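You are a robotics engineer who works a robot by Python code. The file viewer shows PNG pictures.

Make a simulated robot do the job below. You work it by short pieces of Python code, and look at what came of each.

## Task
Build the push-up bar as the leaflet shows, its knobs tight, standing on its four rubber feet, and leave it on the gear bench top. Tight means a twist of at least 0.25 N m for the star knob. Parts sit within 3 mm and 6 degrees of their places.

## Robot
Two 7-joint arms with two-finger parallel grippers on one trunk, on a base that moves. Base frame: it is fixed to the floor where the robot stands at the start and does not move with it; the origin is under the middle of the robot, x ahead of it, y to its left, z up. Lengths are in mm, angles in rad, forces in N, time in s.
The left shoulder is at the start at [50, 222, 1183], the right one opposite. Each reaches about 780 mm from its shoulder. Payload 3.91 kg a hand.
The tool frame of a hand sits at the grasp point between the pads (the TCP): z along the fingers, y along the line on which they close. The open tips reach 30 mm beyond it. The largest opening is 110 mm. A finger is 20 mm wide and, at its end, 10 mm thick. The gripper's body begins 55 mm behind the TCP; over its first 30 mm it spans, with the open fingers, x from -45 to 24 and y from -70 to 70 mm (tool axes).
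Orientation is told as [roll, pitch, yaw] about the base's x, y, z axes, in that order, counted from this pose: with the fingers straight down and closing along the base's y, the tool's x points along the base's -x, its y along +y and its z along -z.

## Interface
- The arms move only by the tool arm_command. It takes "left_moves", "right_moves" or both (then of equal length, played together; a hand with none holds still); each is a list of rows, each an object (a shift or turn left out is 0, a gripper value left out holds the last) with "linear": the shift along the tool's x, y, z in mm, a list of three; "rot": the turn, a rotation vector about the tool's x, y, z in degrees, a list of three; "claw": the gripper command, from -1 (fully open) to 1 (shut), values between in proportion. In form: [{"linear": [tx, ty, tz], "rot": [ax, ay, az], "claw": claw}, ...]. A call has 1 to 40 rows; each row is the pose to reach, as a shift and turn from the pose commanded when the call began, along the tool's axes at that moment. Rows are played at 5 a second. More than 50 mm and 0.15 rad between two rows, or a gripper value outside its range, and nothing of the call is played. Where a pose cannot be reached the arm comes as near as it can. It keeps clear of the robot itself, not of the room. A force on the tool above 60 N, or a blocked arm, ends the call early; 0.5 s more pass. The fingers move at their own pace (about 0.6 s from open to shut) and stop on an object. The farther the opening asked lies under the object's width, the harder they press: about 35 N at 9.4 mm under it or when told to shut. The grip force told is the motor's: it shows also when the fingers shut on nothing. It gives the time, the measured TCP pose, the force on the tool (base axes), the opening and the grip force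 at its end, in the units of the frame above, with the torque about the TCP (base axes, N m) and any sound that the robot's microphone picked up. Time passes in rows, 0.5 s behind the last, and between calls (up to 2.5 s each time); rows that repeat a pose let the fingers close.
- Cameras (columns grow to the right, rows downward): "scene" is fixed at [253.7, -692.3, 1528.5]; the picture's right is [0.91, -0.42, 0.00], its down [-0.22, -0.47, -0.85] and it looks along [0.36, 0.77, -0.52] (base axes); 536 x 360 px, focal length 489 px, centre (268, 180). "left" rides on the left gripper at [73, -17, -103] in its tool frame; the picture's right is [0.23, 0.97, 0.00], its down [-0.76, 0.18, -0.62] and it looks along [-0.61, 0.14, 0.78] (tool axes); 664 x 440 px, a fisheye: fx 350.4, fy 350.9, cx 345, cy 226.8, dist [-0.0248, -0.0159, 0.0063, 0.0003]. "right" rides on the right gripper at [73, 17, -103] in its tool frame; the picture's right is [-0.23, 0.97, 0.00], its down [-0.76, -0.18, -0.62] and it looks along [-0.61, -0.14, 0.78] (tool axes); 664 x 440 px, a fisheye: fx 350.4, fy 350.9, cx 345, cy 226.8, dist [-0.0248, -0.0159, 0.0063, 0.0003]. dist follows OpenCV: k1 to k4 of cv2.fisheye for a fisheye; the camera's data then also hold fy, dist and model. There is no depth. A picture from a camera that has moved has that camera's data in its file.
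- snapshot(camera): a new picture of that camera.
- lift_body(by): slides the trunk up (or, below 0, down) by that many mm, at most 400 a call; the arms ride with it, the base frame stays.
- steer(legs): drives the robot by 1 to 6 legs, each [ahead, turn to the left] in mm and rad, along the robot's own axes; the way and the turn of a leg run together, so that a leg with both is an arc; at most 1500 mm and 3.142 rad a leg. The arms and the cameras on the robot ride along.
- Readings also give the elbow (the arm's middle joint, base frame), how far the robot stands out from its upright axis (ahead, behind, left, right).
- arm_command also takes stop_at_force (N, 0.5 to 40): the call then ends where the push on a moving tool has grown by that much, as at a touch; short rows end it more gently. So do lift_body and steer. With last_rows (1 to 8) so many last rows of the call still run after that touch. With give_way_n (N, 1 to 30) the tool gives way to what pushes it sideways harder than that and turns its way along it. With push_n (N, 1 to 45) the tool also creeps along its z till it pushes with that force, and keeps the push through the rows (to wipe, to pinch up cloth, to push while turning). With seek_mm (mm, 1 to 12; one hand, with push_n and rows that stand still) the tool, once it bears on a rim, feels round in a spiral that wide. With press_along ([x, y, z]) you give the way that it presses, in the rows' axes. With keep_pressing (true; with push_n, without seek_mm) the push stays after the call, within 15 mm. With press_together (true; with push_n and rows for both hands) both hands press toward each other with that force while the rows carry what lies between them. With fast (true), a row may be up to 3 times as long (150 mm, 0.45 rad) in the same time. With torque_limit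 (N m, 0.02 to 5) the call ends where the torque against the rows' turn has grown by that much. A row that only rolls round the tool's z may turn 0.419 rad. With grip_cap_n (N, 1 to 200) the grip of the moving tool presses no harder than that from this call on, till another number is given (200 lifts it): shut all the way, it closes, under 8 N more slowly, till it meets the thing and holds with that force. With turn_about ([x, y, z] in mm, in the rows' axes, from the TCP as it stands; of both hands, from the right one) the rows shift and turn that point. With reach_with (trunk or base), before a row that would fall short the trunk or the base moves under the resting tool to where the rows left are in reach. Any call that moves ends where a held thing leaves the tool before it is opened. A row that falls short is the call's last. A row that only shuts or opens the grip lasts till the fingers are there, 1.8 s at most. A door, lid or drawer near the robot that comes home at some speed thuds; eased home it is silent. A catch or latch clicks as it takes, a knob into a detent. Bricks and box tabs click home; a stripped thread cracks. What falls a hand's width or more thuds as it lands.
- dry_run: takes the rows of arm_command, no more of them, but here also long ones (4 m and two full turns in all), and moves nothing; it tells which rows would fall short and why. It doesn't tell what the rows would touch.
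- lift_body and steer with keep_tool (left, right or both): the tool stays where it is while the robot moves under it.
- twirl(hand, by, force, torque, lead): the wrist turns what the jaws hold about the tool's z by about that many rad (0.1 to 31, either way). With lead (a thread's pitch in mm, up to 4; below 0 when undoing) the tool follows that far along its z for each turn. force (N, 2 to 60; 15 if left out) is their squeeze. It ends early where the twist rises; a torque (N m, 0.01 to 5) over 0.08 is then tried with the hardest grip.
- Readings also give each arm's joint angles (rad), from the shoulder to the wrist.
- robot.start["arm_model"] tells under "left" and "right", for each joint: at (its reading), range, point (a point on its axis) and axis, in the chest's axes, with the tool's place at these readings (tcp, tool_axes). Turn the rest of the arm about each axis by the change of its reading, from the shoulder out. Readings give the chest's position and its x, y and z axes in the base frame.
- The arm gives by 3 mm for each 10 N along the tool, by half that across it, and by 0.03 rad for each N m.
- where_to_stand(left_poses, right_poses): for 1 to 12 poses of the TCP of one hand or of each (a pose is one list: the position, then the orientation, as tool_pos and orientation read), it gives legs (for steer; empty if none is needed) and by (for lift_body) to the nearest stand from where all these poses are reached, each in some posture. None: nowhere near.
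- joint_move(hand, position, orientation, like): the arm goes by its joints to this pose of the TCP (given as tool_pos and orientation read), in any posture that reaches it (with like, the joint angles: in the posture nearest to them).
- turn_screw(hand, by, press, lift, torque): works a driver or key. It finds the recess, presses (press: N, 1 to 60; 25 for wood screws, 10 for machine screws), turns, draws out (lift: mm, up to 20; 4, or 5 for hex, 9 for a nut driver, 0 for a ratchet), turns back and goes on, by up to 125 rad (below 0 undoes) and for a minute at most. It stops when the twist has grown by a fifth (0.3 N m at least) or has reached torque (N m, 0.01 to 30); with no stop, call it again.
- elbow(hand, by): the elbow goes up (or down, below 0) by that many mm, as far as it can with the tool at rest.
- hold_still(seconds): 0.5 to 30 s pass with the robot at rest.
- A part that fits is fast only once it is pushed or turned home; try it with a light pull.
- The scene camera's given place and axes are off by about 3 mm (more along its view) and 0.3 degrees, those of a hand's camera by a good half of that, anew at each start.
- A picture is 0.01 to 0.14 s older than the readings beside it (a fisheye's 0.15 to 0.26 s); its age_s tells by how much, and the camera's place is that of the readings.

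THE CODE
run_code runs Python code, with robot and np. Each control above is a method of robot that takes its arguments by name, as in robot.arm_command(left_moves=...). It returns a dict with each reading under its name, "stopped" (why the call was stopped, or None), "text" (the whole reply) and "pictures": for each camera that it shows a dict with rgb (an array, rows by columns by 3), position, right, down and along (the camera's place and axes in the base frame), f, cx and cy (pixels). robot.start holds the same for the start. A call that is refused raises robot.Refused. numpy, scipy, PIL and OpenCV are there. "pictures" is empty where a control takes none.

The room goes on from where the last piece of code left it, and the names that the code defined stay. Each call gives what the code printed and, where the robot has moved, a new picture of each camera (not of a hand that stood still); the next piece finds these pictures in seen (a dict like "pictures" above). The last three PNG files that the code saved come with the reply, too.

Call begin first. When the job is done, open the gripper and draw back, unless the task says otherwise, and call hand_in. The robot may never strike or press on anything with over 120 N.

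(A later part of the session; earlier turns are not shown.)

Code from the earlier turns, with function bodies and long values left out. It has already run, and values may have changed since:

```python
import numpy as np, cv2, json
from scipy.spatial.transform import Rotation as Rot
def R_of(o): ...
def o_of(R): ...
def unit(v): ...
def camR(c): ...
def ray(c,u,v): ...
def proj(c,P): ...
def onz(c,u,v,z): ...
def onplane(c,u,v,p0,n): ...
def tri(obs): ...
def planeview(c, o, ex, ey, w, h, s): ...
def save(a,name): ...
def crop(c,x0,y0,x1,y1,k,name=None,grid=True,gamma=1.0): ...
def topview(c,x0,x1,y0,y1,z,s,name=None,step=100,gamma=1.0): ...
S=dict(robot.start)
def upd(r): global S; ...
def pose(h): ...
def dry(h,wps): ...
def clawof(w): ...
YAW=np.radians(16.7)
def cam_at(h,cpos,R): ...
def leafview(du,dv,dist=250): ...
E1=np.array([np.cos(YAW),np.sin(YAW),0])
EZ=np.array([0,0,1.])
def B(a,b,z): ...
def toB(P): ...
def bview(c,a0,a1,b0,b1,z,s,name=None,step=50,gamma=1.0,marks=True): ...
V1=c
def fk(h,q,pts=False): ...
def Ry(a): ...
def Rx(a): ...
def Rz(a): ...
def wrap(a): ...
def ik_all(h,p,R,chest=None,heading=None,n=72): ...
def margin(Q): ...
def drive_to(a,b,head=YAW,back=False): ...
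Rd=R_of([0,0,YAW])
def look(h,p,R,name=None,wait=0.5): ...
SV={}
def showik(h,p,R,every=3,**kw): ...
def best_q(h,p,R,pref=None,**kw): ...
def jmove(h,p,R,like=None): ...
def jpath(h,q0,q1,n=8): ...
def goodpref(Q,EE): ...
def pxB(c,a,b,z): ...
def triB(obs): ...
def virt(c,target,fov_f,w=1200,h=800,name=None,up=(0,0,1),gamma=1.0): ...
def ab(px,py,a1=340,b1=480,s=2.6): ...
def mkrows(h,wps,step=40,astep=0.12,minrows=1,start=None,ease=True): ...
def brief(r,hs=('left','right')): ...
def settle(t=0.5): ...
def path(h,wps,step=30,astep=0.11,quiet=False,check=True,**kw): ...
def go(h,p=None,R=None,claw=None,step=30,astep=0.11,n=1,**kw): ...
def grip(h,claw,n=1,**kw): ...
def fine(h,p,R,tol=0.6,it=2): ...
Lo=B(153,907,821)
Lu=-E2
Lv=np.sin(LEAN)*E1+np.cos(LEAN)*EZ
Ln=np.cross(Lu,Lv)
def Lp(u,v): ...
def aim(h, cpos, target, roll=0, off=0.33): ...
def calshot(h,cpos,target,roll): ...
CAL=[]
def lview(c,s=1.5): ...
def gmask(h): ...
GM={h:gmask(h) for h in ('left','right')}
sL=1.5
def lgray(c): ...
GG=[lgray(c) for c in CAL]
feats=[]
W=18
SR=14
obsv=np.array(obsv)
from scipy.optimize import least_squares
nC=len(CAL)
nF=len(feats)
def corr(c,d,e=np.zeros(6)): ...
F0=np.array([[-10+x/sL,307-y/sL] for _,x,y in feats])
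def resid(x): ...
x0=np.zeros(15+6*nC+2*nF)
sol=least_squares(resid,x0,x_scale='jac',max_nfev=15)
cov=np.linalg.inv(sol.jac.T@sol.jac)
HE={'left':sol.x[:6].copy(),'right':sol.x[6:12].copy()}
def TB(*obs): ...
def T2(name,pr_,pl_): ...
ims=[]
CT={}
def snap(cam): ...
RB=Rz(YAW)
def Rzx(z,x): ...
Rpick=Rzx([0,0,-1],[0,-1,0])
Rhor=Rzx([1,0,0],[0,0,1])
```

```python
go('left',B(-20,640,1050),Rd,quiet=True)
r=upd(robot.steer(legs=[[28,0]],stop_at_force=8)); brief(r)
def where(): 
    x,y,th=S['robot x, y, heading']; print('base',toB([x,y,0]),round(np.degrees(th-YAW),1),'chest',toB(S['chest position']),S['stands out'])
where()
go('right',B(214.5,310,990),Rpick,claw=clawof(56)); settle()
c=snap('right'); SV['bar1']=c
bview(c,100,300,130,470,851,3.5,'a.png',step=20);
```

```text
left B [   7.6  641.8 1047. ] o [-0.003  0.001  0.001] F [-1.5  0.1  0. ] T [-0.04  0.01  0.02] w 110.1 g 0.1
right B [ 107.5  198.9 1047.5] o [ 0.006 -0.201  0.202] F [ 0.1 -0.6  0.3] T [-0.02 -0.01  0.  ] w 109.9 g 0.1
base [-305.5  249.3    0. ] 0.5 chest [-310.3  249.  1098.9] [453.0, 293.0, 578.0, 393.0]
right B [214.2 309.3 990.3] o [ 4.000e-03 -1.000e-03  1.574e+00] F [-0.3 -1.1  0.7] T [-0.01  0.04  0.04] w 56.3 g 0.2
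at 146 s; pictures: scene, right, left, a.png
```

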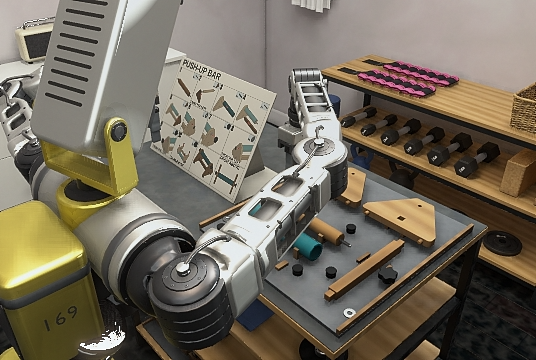

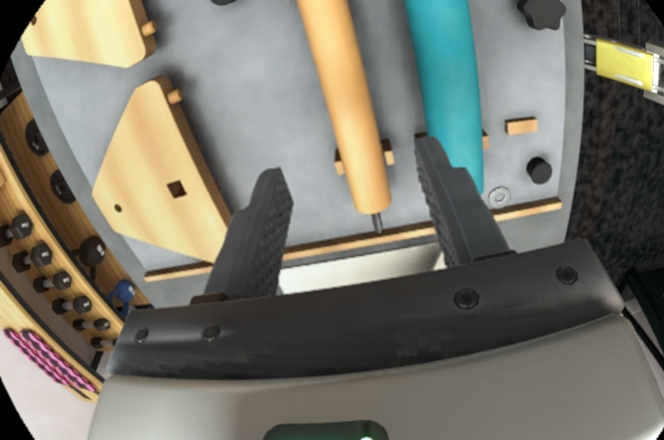

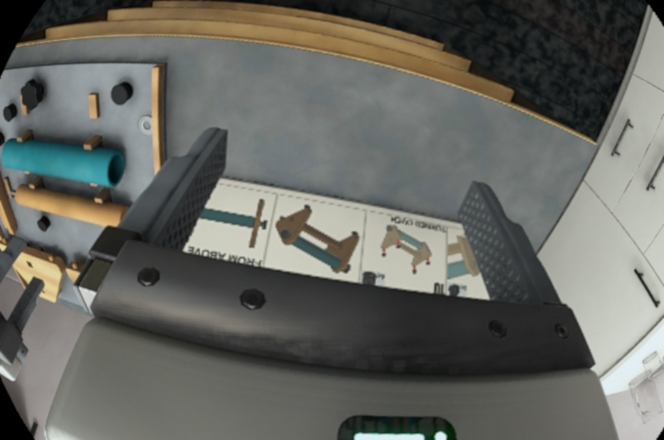

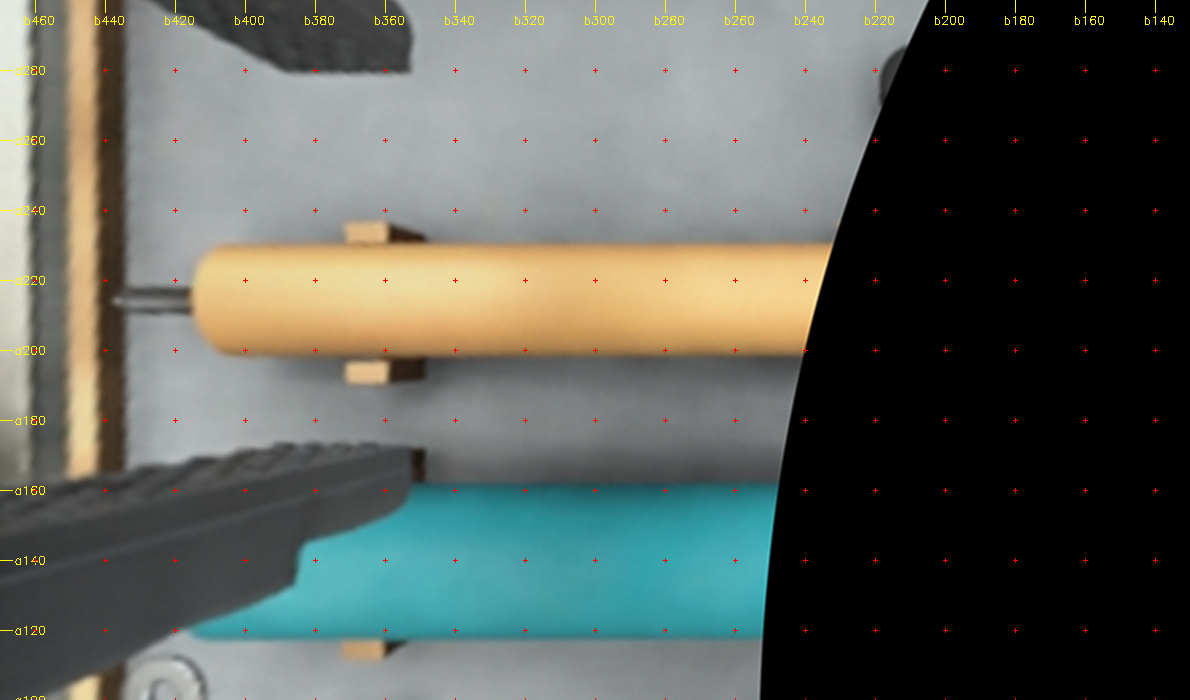

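```python
go('right',B(214.5,310,900),Rpick,quiet=True); fine('right',B(214.5,310,900),Rpick)
go('right',B(214.5,310,863),Rpick,step=5,stop_at_force=5)
grip('right',1); settle(); brief(S,('right',))
GB=pose('right')
go('right',B(214.5,310,885),Rpick,step=5); go('right',B(214.5,300,980),Rpick); r=settle(); brief(r,('right',))
```

```text
right at [213.2 310.5 900.7] err [-1.3  0.5  0.7] [-0.001 -0.    -0.   ]
right B [213.6 307.9 864.6] o [0.000e+00 1.000e-03 1.571e+00] F [ 0.9  0.5 -0.6] T [-0.01  0.01  0.  ] w 56.3 g 0.0
right B [213.5 307.8 864.4] o [2.000e-03 1.000e-03 1.571e+00] F [ 0.7 -1.5  0.5] T [ 0.03  0.01 -0.05] w 30.9 g 35.2
right B [213.5 307.8 864.4] o [2.000e-03 1.000e-03 1.571e+00] F [ 0.   0.7 -0.4] T [-0.01 -0.01 -0.01] w 30.9 g 35.0
right B [217.8 312.6 883.9] o [0.003 0.    1.567] F [-0.2 -0.5 -2.1] T [ 0.05 -0.    0.03] w 30.9 g 34.5
right B [212.1 299.7 978.4] o [ 1.000e-03 -2.000e-03  1.571e+00] F [-0.1 -0.5 -1.8] T [ 0.03  0.03 -0.01] w 30.9 g 34.5
right B [212.1 299.7 977.9] o [ 1.000e-03 -1.000e-03  1.571e+00] F [-0.3 -0.3 -1.4] T [0.   0.01 0.  ] w 30.9 g 35.4
at 157 s; pictures: scene, right
```

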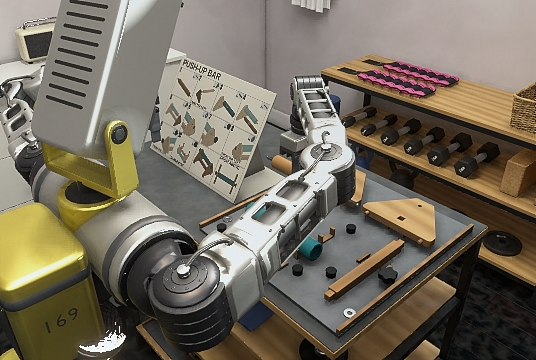

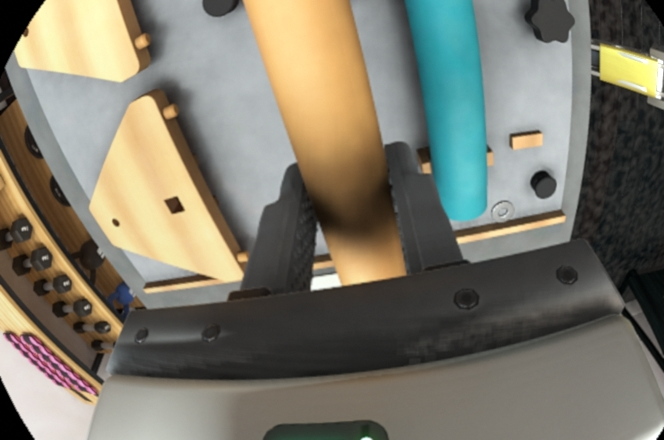

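```python
Rins=Rzx([1,0.12,0],[0,0,1])
go('right',B(220,220,1070),Rpick,quiet=True)
go('right',B(330,135,1070),Rins); print(S['right_joint angles'],toB(S['right_elbow']))
settle(); SV['h1']=snap('right')
pl_,Rl_=aim('left',B(250,370,1000),B(448,135,880),0); print(toB(pl_))
go('left',B(60,450,1050),Rd,quiet=True)
dry('left',[dict(p=pl_,R=Rl_)])
bview(SV['h1'],330,520,20,260,862,4,'a.png',step=20);
```

```text
right B [ 328.6  136.3 1069.8] o [ 1.229  1.568 -1.79 ] F [ 0.5  0.2 -2.3] T [ 0.01  0.01 -0.02] w 30.9 g 35.2
[1.963, 0.525, -2.189, 1.74, -0.016, -0.997, -1.037] [  -7.5 -107.2 1185.6]
[344.  284.8 989.2]
every row is in reach
at 167 s; pictures: scene, right, left, a.png
```

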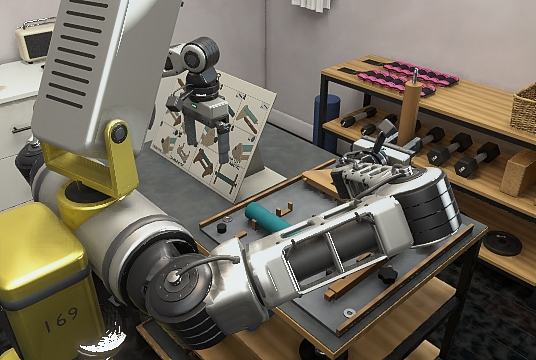

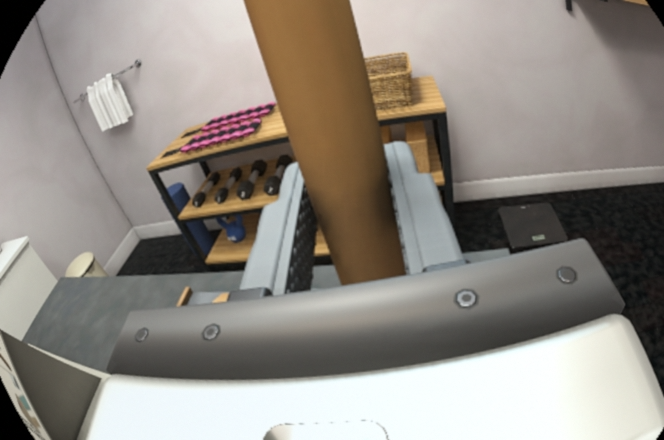

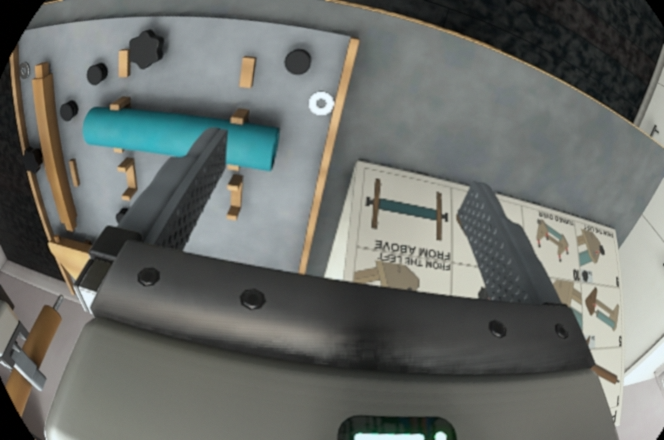

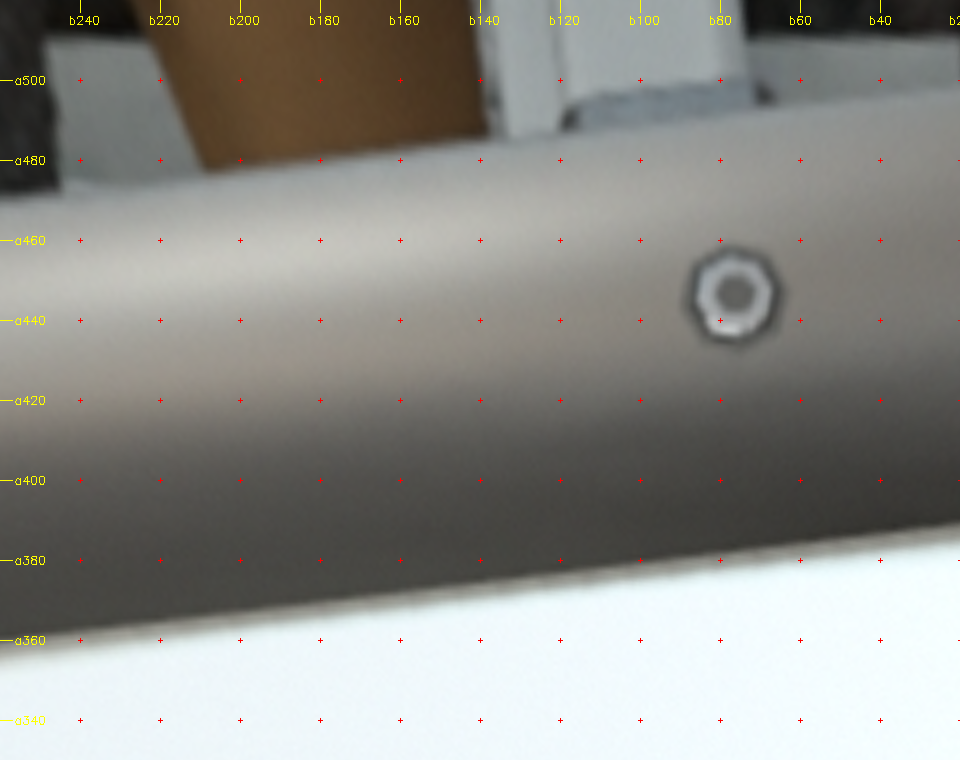

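```python
tipT=np.array([-128,0,13.4]); HOLE_R=B(447.5,134.6,862)
def tcp_for(pt,R,off): return np.array(pt)-R@np.array(off)
go('right',tcp_for(HOLE_R+EZ*50,Rins,tipT),Rins,quiet=True)
go('right',tcp_for(HOLE_R+EZ*12,Rins,tipT),Rins,step=10,quiet=True); fine('right',tcp_for(HOLE_R+EZ*12,Rins,tipT),Rins)
pl_,Rl_=aim('left',B(270,375,975),B(448,135,875),0); print(toB(pl_))
go('left',pl_,Rl_); settle(1)
c=snap('left'); SV['i1']=c
vv=virt(c,HOLE_R+EZ*15,3000,900,700)
def mark(v,P,col=(255,0,0),sz=12):
    u,w=proj(v,P); cv2.drawMarker(v['rgb'],(int(round(u)),int(round(w))),col,cv2.MARKER_CROSS,sz,1)
p,R=pose('right'); mark(vv,p+R@tipT); mark(vv,p+R@(tipT+[31,0,0])); mark(vv,HOLE_R,(0,255,0)); save(vv['rgb'],'a.png')
```

```text
right at [ 433.7  133.6 1003.4] err [-0.5  0.6  1.4] [0.004 0.002 0.002]
[358.8 283.8 970.4]
left B [356.8 282.4 968.9] o [ 0.001 -0.911 -0.934] F [ 0.5 -0.3  0.6] T [ 0.01 -0.02  0.  ] w 110.1 g 0.1
at 177 s; pictures: scene, right, left, a.png
```

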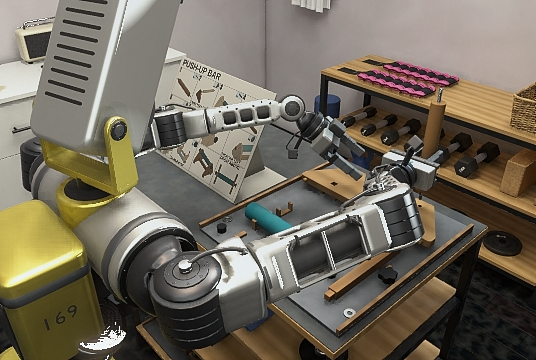

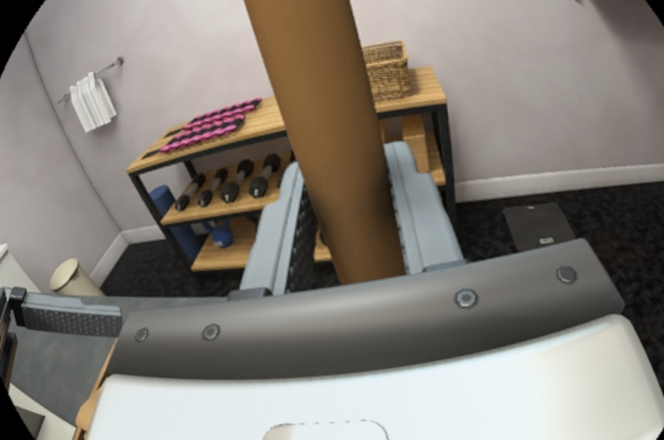

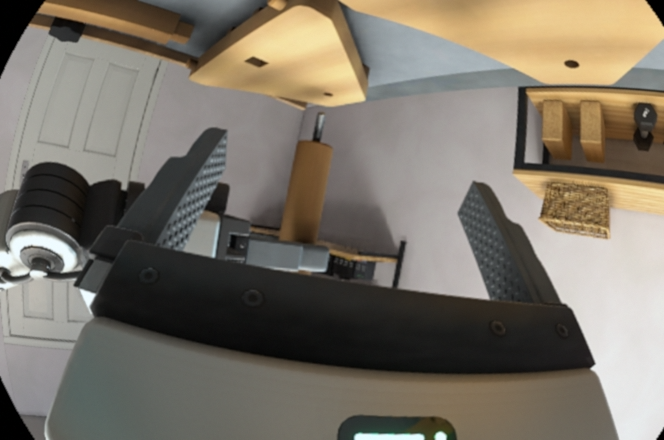

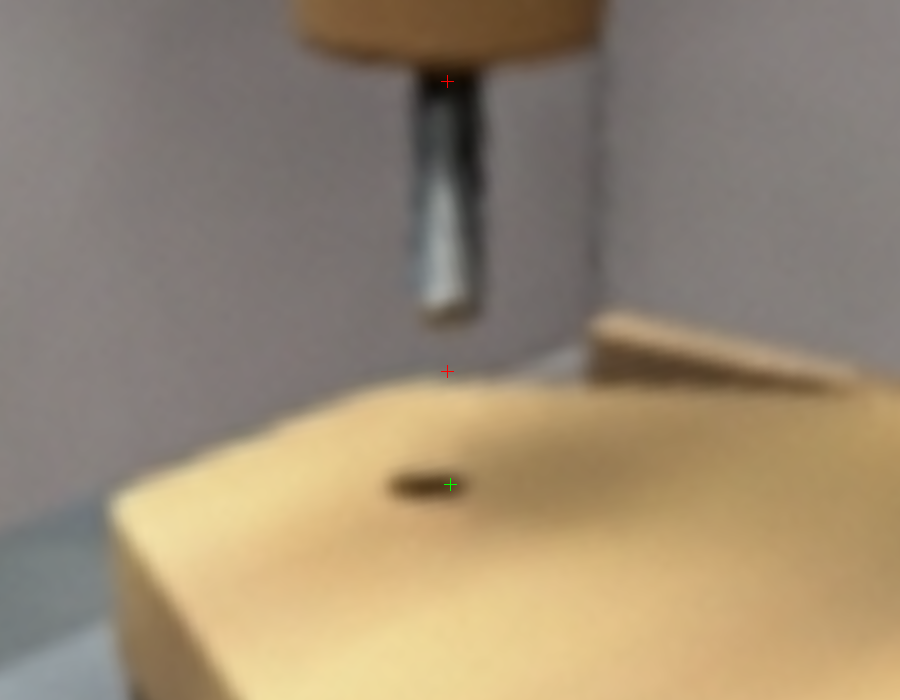

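```python
tipT=np.array([-123,0,13.4])
print(tri([(SV['cr2'],*pxB(SV['r2'],462.5,136.4,850)),(vv,428,485)]), )
HOLE_R=tri([(SV['cr2'],*pxB(SV['r2'],462.5,136.4,850)),(vv,428,485)])[0]; print(toB(HOLE_R))
tgt=B(449.3,135.8,862)
fine('right',tcp_for(tgt+EZ*4,Rins,tipT),Rins,it=3)
c=snap('left'); vv=virt(c,HOLE_R+EZ*15,3000,900,700)
p,R=pose('right'); mark(vv,p+R@tipT); mark(vv,p+R@(tipT+[31,0,0])); mark(vv,HOLE_R,(0,255,0)); save(vv['rgb'],'a.png')
```

```text
(array([1001.6,   45.9,  860.4]), array([0.9, 0.9]))
[450.2 134.2 860.4]
right at [435.8 134.2 991.3] err [-0.2  0.   2.3] [-0.001 -0.002  0.008]
at 181 s; pictures: scene, right, a.png
```

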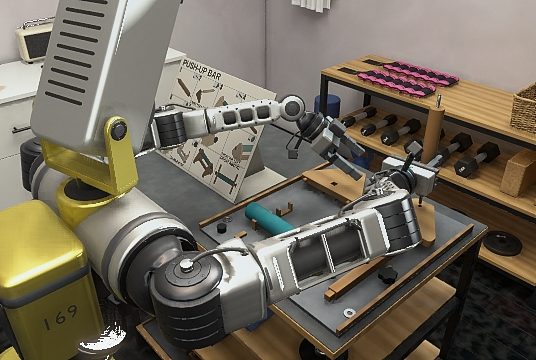

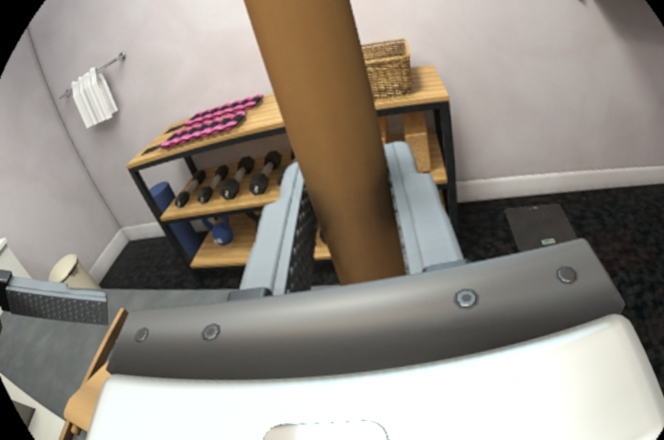

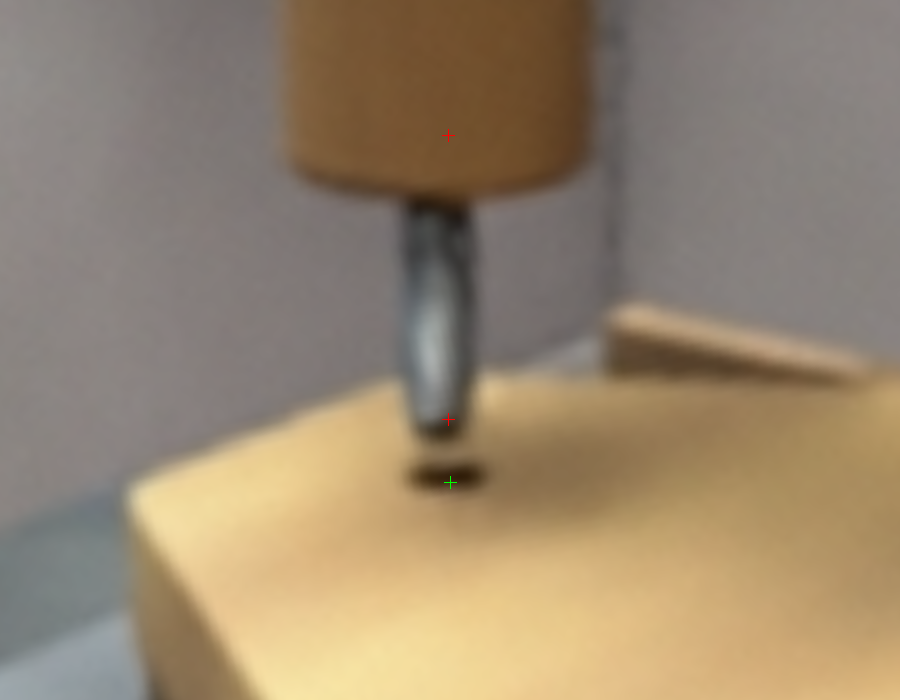

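```python
def shift(h,d,step=2,**kw):
    p,R=pose(h); d=RB@np.array(d,float); n=max(1,int(np.ceil(np.linalg.norm(d)/step)))
    rows=[{'linear':[float(x) for x in R.T@d*(i+1)/n]} for i in range(n)]
    q=kw.pop('quiet',False)
    r=upd(robot.arm_command(**{h+'_moves':rows},**kw))
    if not q or r.get('stopped'): brief(r,(h,))
    return r
def watch(P,f=3000,cam='left',name='a.png',marks=(),w=900,h=700,gamma=1.0):
    c=snap(cam); v=virt(c,P,f,w,h,gamma=gamma)
    for m in marks: mark(v,m)
    if name: save(v['rgb'],name)
    return v
shift('right',[-0.6,-0.5,0]); r=settle(); brief(r,('right',))
shift('right',[0,0,-14],step=1,stop_at_force=3); r=settle(); brief(r,('right',))
watch(HOLE_R+EZ*15);
```

```text
right B [435.8 134.2 991.2] o [ 2.275  1.568 -0.743] F [-0.1 -0.1 -1.4] T [ 0.01  0.01 -0.02] w 30.9 g 35.2
right B [435.7 134.1 990.9] o [ 2.154  1.571 -0.865] F [ 1.1  0.1 -1.9] T [0.04 0.02 0.02] w 30.9 g 35.2
right B [434.5 134.8 981.8] o [-1.266  1.569  2.   ] F [ 0.3  0.2 -1.3] T [-0.02 -0.01  0.02] w 30.9 g 34.6
   t 184.4 | stopped in row 10 (right hand): the force on the tool changed by as much as was asked; the commanded pose now lies on the row's line, as far along as the tool got
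right B [435.1 133.1 981.5] o [-2.268  1.569  0.999] F [-0.2 -0.  -1.2] T [ 0.03 -0.06 -0.05] w 30.9 g 34.8
at 185 s; pictures: scene, right, a.png
```

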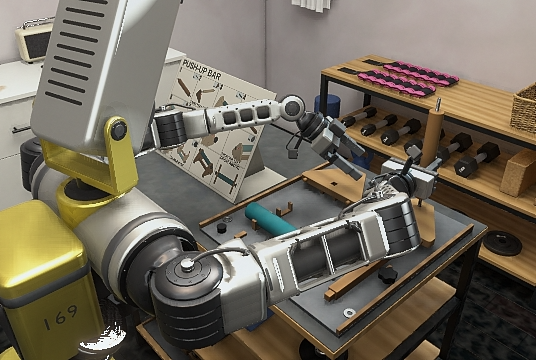

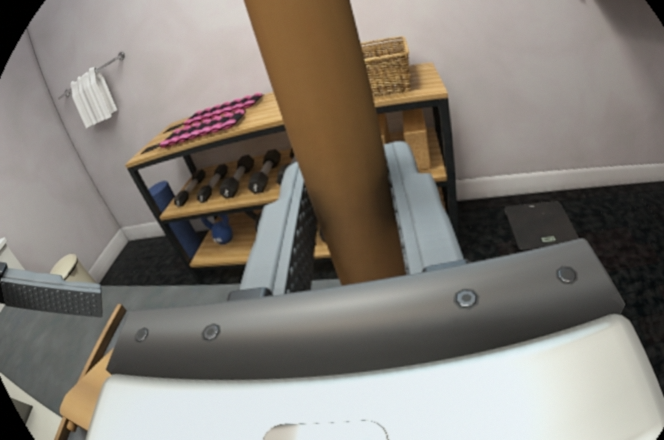

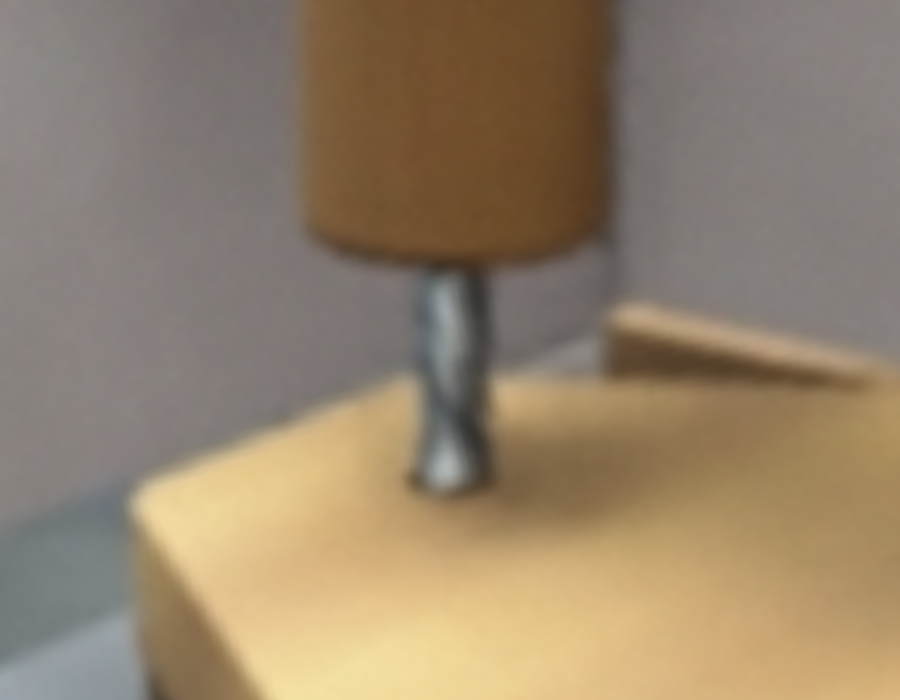

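```python
def brief(r,hs=('left','right')):
    for h in hs:
        if h+'_tool_pos' in r:
            F=np.array(r.get(h+'_ft_force')); T=np.array(r.get(h+'_torque')); R=RB.T@R_of(r[h+'_orientation'])
            print(h,'B',toB(r[h+'_tool_pos']),'z',R[:,2].round(3),'x',R[:,0].round(3),'F',(RB.T@F).round(1),'T',(RB.T@T).round(2),'w',r.get(h+'_grip_width'),'g',r.get(h+'_grasp_force'))
    extra=[l for l in r['text'].split('\n') if not l.startswith(('left_','right_','t:','trunk travel','robot x','stands out','chest','left joints allow','right joints allow'))]
    if r.get('stopped') and r['stopped'] not in ' '.join(extra): extra.append('STOPPED '+r['stopped'])
    if extra: print('   t',r.get('t'),'|',' '.join(extra))
np.set_printoptions(suppress=True,linewidth=160)
def press(h,f,d=(0,0,-1),n=5,seek=None,**kw):
    p,R=pose(h); al=[float(x) for x in R.T@(RB@unit(d))]
    if seek: kw['seek_mm']=seek
    r=upd(robot.arm_command(**{h+'_moves':[{}]*n},push_n=f,press_along=al,**kw)); brief(r,(h,)); return r
press('right',10,seek=4); r=settle(); brief(r,('right',))
watch(HOLE_R+EZ*15);
```

```text
right B [434.3 134.3 955.2] z [0.991 0.134 0.01 ] x [-0.009 -0.006  1.   ] F [-2.4  0.1  8.1] T [ 0.05  0.05 -0.01] w 30.8 g 35.1
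   t 203.4 | the right tool went since the first touch: [-0.1, -0.5, -0.4]
right B [434.4 134.5 955.2] z [0.99  0.137 0.008] x [-0.008 -0.004  1.   ] F [-1.6  0.1  6.1] T [ 0.04 -0.    0.01] w 30.8 g 35.0
at 204 s; pictures: scene, right, a.png
```

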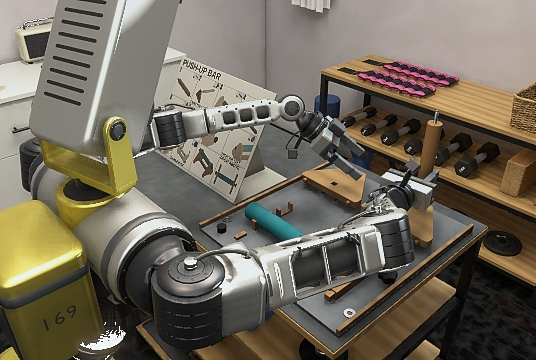

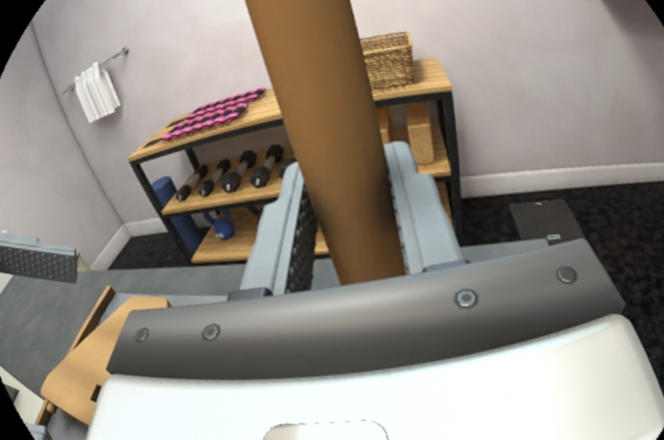

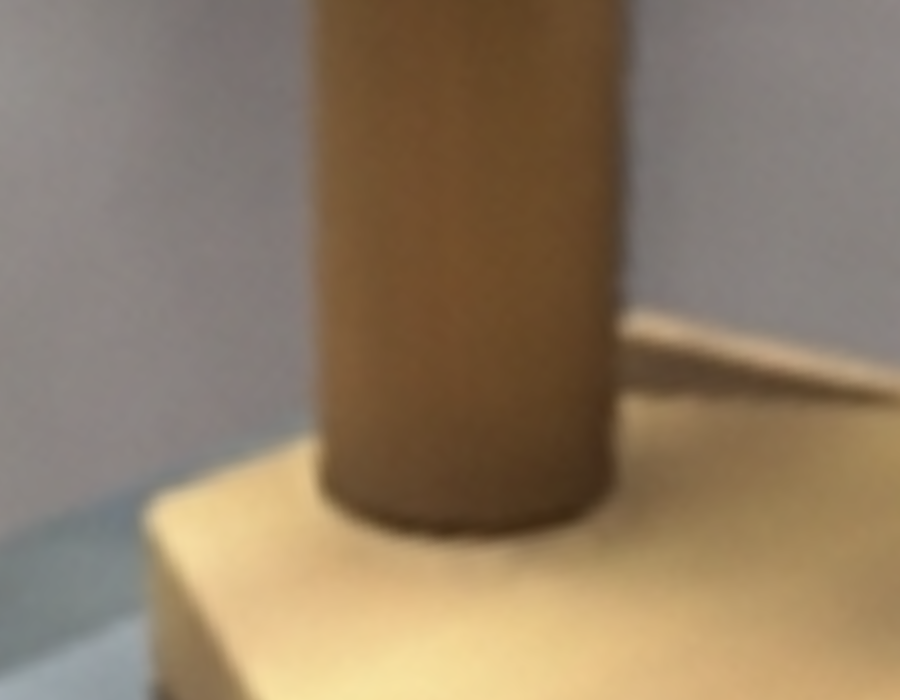

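```python
shift('right',[0,0,8],step=1); r=settle(1.5); brief(r,('right',))
watch(HOLE_R+EZ*5,f=1500);
```

```text
right B [435.  132.5 954.6] z [ 0.992  0.13  -0.006] x [0.006 0.001 1.   ] F [-0.4  0.7 -1.5] T [-0.    0.02  0.01] w 30.8 g 34.6
right B [435.1 132.5 955. ] z [ 0.991  0.132 -0.003] x [0.003 0.001 1.   ] F [-0.6  0.6 -2.1] T [-0.05  0.02 -0.05] w 30.8 g 34.4
at 207 s; pictures: scene, right, a.png
```

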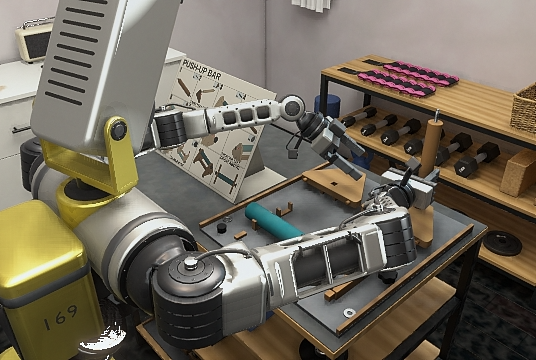

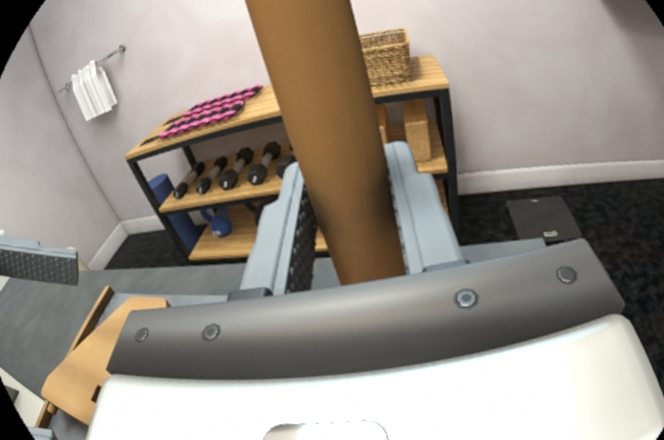

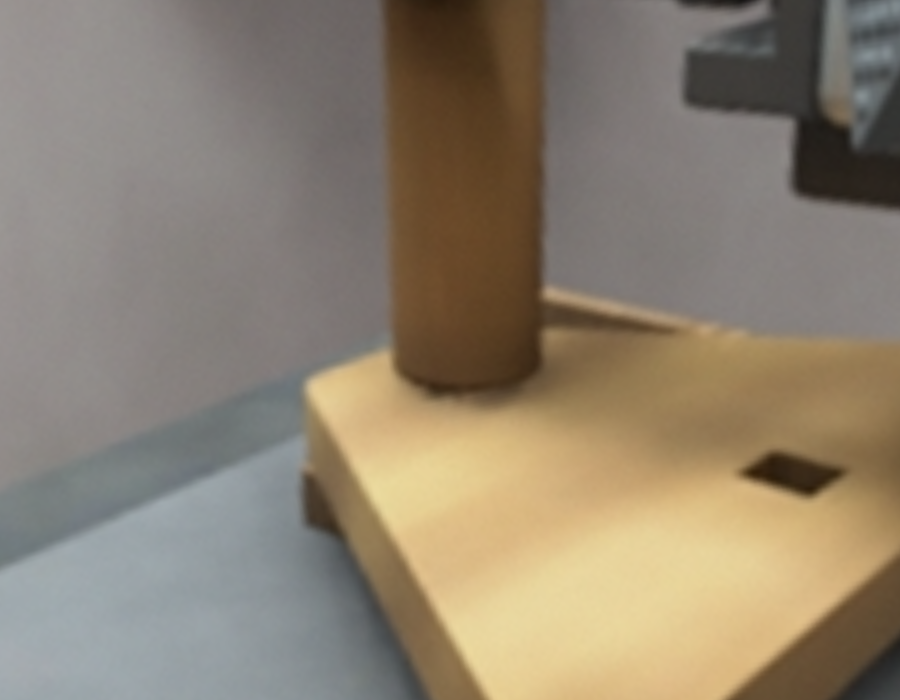

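```python
shift('right',[0,0,7],step=1); r=settle(1.5); brief(r,('right',))
watch(HOLE_R+EZ*5,f=1500);
```

```text
right B [435.6 131.7 962.8] z [ 0.991  0.132 -0.004] x [0.004 0.001 1.   ] F [ 0.  -0.3 -1.7] T [-0.02  0.05  0.01] w 30.8 g 34.7
right B [435.7 131.6 963.2] z [ 0.991  0.133 -0.005] x [0.005 0.001 1.   ] F [-0.3 -0.2 -1.7] T [ 0.01  0.04 -0.01] w 30.8 g 34.6
at 210 s; pictures: scene, right, a.png
```

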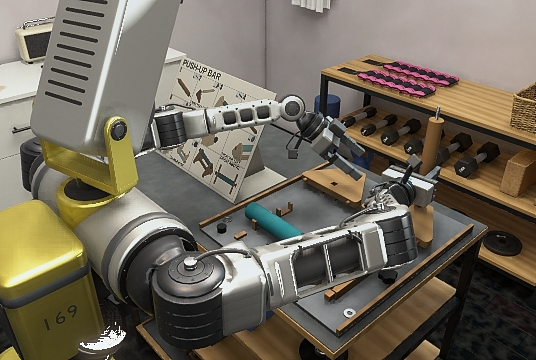

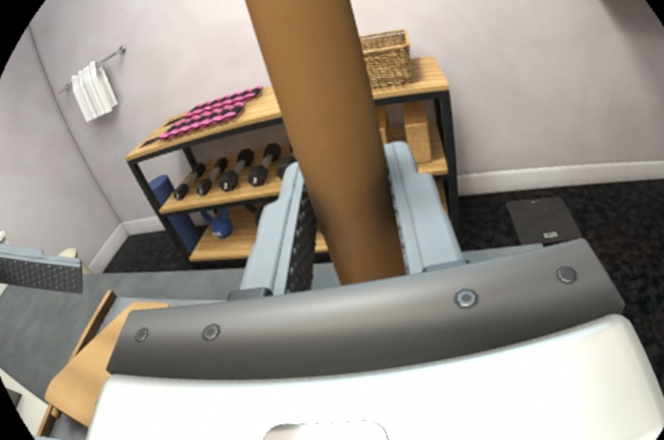

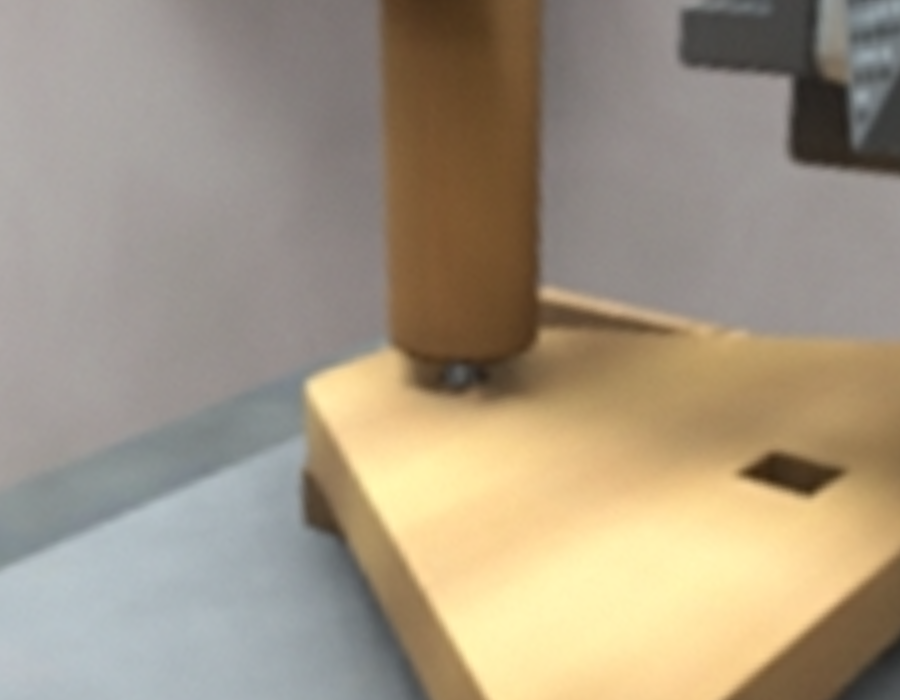

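```python
press('right',15,n=25)
def unload(h,d=(0,0,1),f0=0.,maxmm=20,tol=1.5):
    # back off along d until the push along d is under f0+tol
    d=unit(d)
    for i in range(int(maxmm/2)):
        r=settle(); F=(RB.T@np.array(r[h+'_ft_force']))@d
        if F<f0+tol: break
        shift(h,d*float(np.clip((F-f0)*0.45,1,5)),step=2,quiet=True)
    brief(r,(h,))
unload('right',f0=-1)
grip('right',clawof(60)); 
p,R=pose('right'); go('right',p-R[:,2]*90,R,step=15)
watch(HOLE_R+EZ*100,f=700);
```

```text
right B [434.6 132.7 953.7] z [0.992 0.128 0.01 ] x [-0.01  -0.001  1.   ] F [-3.6  0.5 13.2] T [0.03 0.05 0.02] w 30.8 g 34.6
right B [435.2 132.8 954.7] z [ 0.992  0.129 -0.001] x [0.001 0.003 1.   ] F [ 0.4 -0.2  0.5] T [-0.02 -0.09 -0.01] w 30.8 g 34.5
right B [435.3 133.1 955. ] z [ 0.991  0.131 -0.001] x [0.001 0.002 1.   ] F [0.5 0.5 0.3] T [-0.01  0.   -0.01] w 60.2 g 0.1
right B [346.9 119.3 954.5] z [ 0.991  0.134 -0.002] x [0.002 0.002 1.   ] F [-0.2  1.5  0. ] T [0.02 0.   0.04] w 60.2 g 0.0
at 223 s; pictures: scene, right, a.png
```

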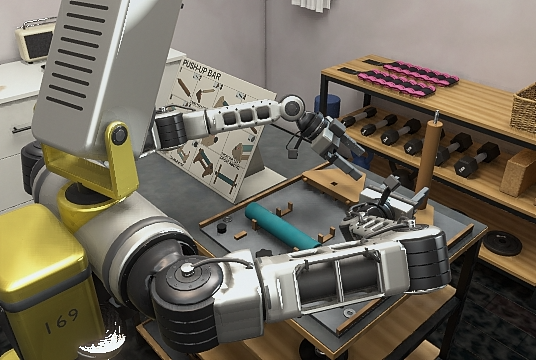

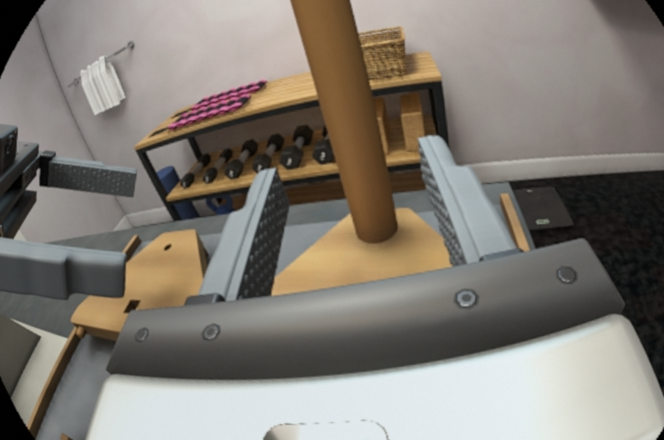

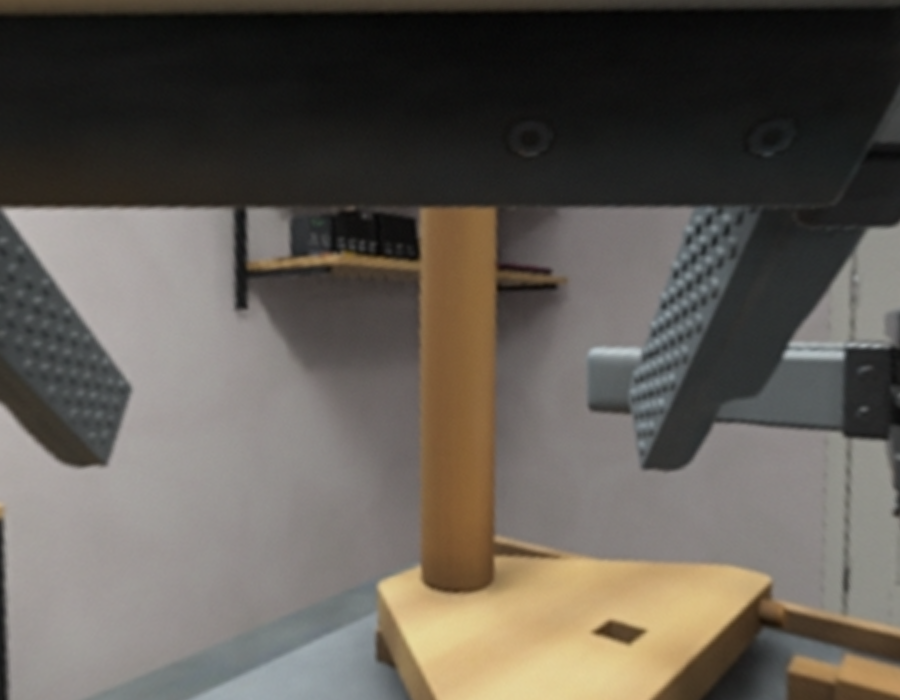

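```python
BAR_TCP=B(435.3,133.1,955)
p,R=pose('left'); go('left',p+RB@np.array([-120,40,30]),R,quiet=True); go('left',B(40,470,1050),Rd,quiet=True); go('left',B(0,620,1050),Rd,quiet=True)
go('right',B(280,130,1040),Rins,quiet=True)
go('right',B(140,290,1000),Rpick,claw=clawof(66)); settle()
c=snap('right'); SV['sl1']=c
bview(c,60,220,200,470,856.5,4.5,'a.png',step=20);
```

```text
right B [ 140.1  288.8 1000.6] z [ 0.002  0.    -1.   ] x [ 0.005 -1.     0.   ] F [0.9 0.  0.1] T [-0.01 -0.02 -0.01] w 66.0 g 0.0
at 238 s; pictures: scene, right, left, a.png
```

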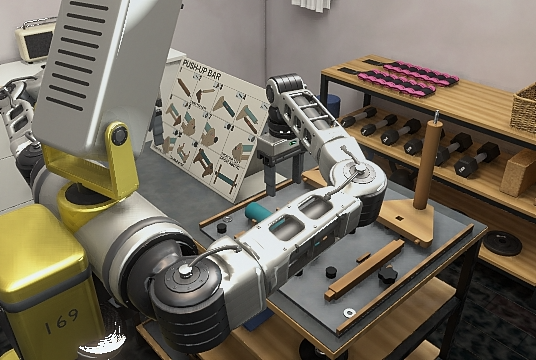

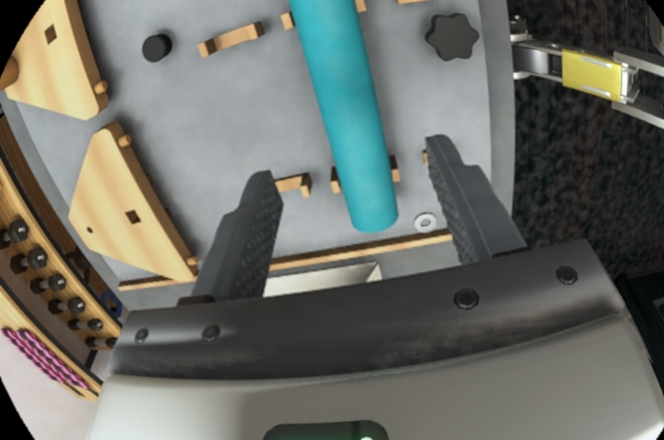

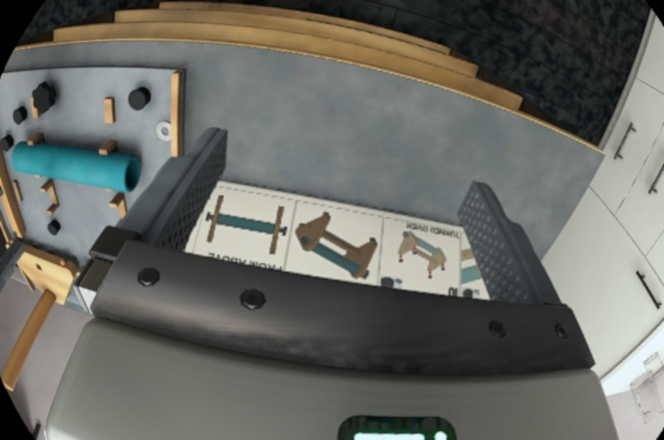

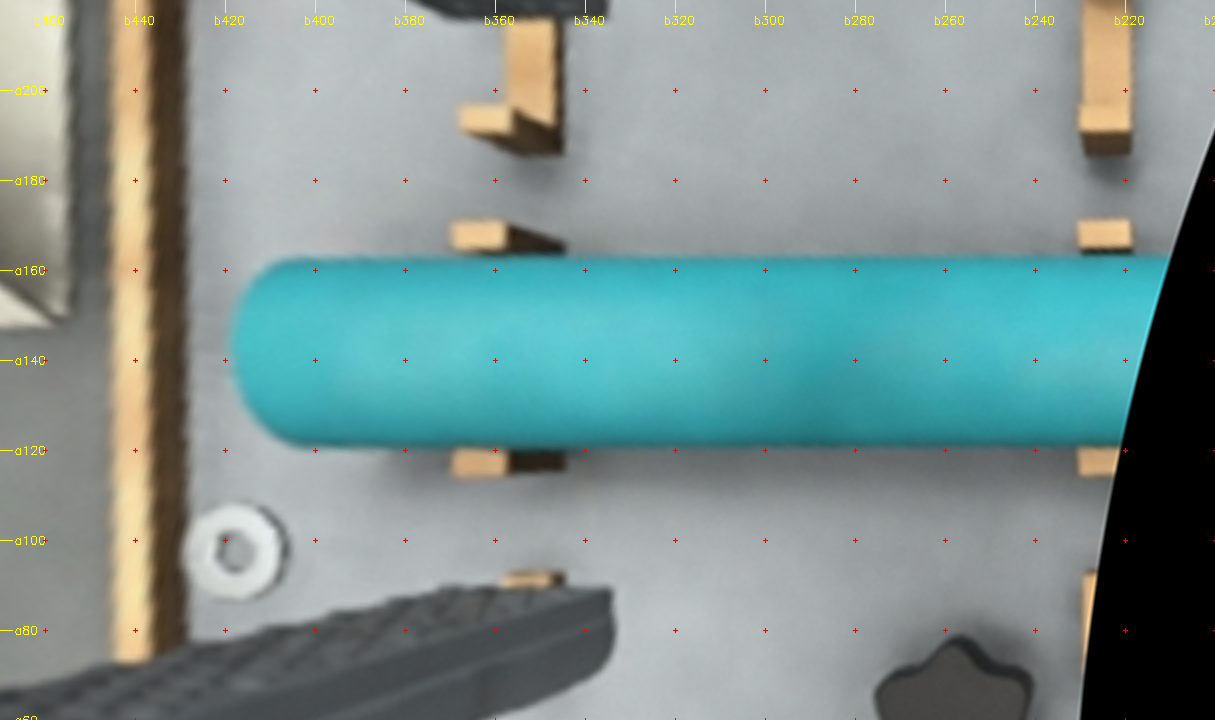

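```python
go('right',B(141.8,315,905),Rpick,quiet=True); fine('right',B(141.8,315,905),Rpick)
go('right',B(141.8,315,865),Rpick,step=5,stop_at_force=5)
grip('right',1); settle(); brief(S,('right',))
GS=pose('right')
shift('right',[0,0,30],step=4); go('right',B(150,290,980),Rpick); r=settle(1); brief(r,('right',))
go('right',B(180,220,1070),Rpick,quiet=True)
go('right',B(300,125,1100),Rins); print(S['right_joint angles'],toB(S['right_elbow']))
```

```text
right at [140.1 315.3 905.6] err [-1.7  0.3  0.6] [ 0.001  0.003 -0.   ]
right B [143.6 314.2 864. ] z [ 0.003 -0.006 -1.   ] x [-0.    -1.     0.006] F [-0.5  0.4 -0.3] T [0.04 0.01 0.02] w 66.0 g 0.0
right B [143.2 313.9 863.8] z [ 0.003 -0.006 -1.   ] x [-0.002 -1.     0.006] F [ 0.6  0.  -0.5] T [-0.02  0.01 -0.02] w 41.8 g 35.2
right B [143.1 313.9 863.8] z [ 0.003 -0.006 -1.   ] x [-0.002 -1.     0.006] F [0.  0.5 0. ] T [ 0.01 -0.    0.01] w 41.8 g 34.9
right B [142.2 315.2 895.5] z [ 0.003 -0.006 -1.   ] x [-0.002 -1.     0.006] F [-0.5 -0.2 -0.4] T [ 0.01 -0.    0.  ] w 41.8 g 35.3
right B [149.4 288.8 979.6] z [-0.003  0.004 -1.   ] x [-0.002 -1.    -0.004] F [-0.   0.9 -0.6] T [0.01 0.03 0.03] w 41.8 g 34.8
right B [149.2 289.1 979.2] z [-0.003  0.004 -1.   ] x [-0.    -1.    -0.004] F [-0.   0.3 -1. ] T [ 0.   -0.02  0.02] w 41.8 g 35.3
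right B [ 296.9  125.5 1100.3] z [0.993 0.122 0.004] x [-0.005  0.001  1.   ] F [-0.4  0.  -0.6] T [-0.02 -0.01 -0.01] w 41.8 g 34.8
[2.019, 0.63, -2.122, 1.888, 0.045, -1.037, -1.148] [ -30.7 -133.  1195.5]
at 257 s; pictures: scene, right
```

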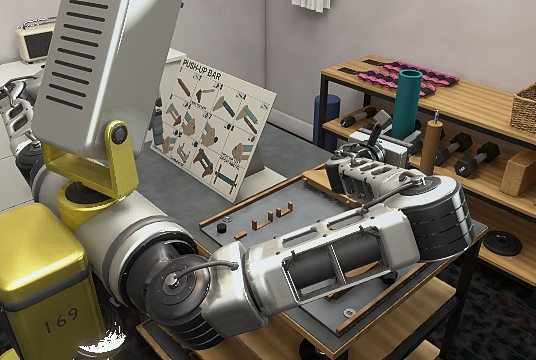

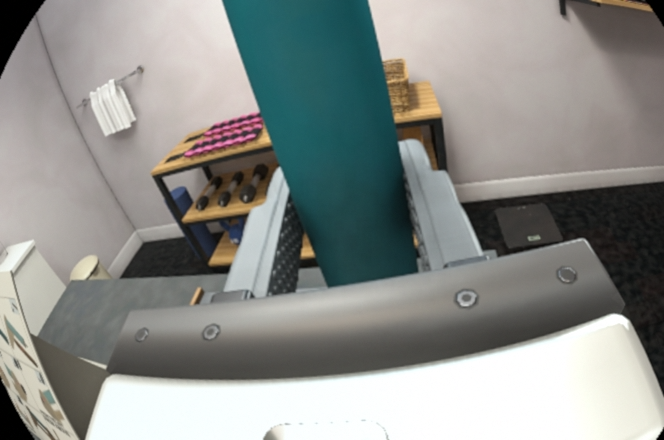

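```python
slT=np.array([-90,0,7.8]); BARX=B(448.6,134.9,0)
go('right',B(320,125,1235),Rins,quiet=True)
go('right',tcp_for(BARX+EZ*1140,Rins,slT),Rins,step=20,quiet=True)
pl_,Rl_=aim('left',B(170,390,1140),BARX+EZ*1095,0); print(toB(pl_))
go('left',B(60,500,1130),R_of([0,-0.5,YAW-0.3]),quiet=True)
go('left',pl_,Rl_); 
fine('right',tcp_for(BARX+EZ*1122,Rins,slT),Rins)
p,R=pose('right')
watch(BARX+EZ*1100,marks=[p+R@slT,BARX+EZ*1082,BARX+EZ*1113]);
watch(BARX+EZ*1100,cam='scene',f=5000,name='b.png',marks=[p+R@slT,BARX+EZ*1082,BARX+EZ*1113]);
```

```text
[ 273.3  318.5 1161.1]
left B [ 275.2  323.  1162.9] z [ 0.667 -0.606 -0.433] x [-0.319  0.293 -0.901] F [0.9 0.1 0.5] T [-0.01 -0.01  0.02] w 110.1 g 0.0
right at [ 439.7  134.3 1211.6] err [-1.1  0.3 -0.4] [-0.005  0.009 -0.   ]
at 269 s; pictures: scene, right, left, a.png, b.png
```

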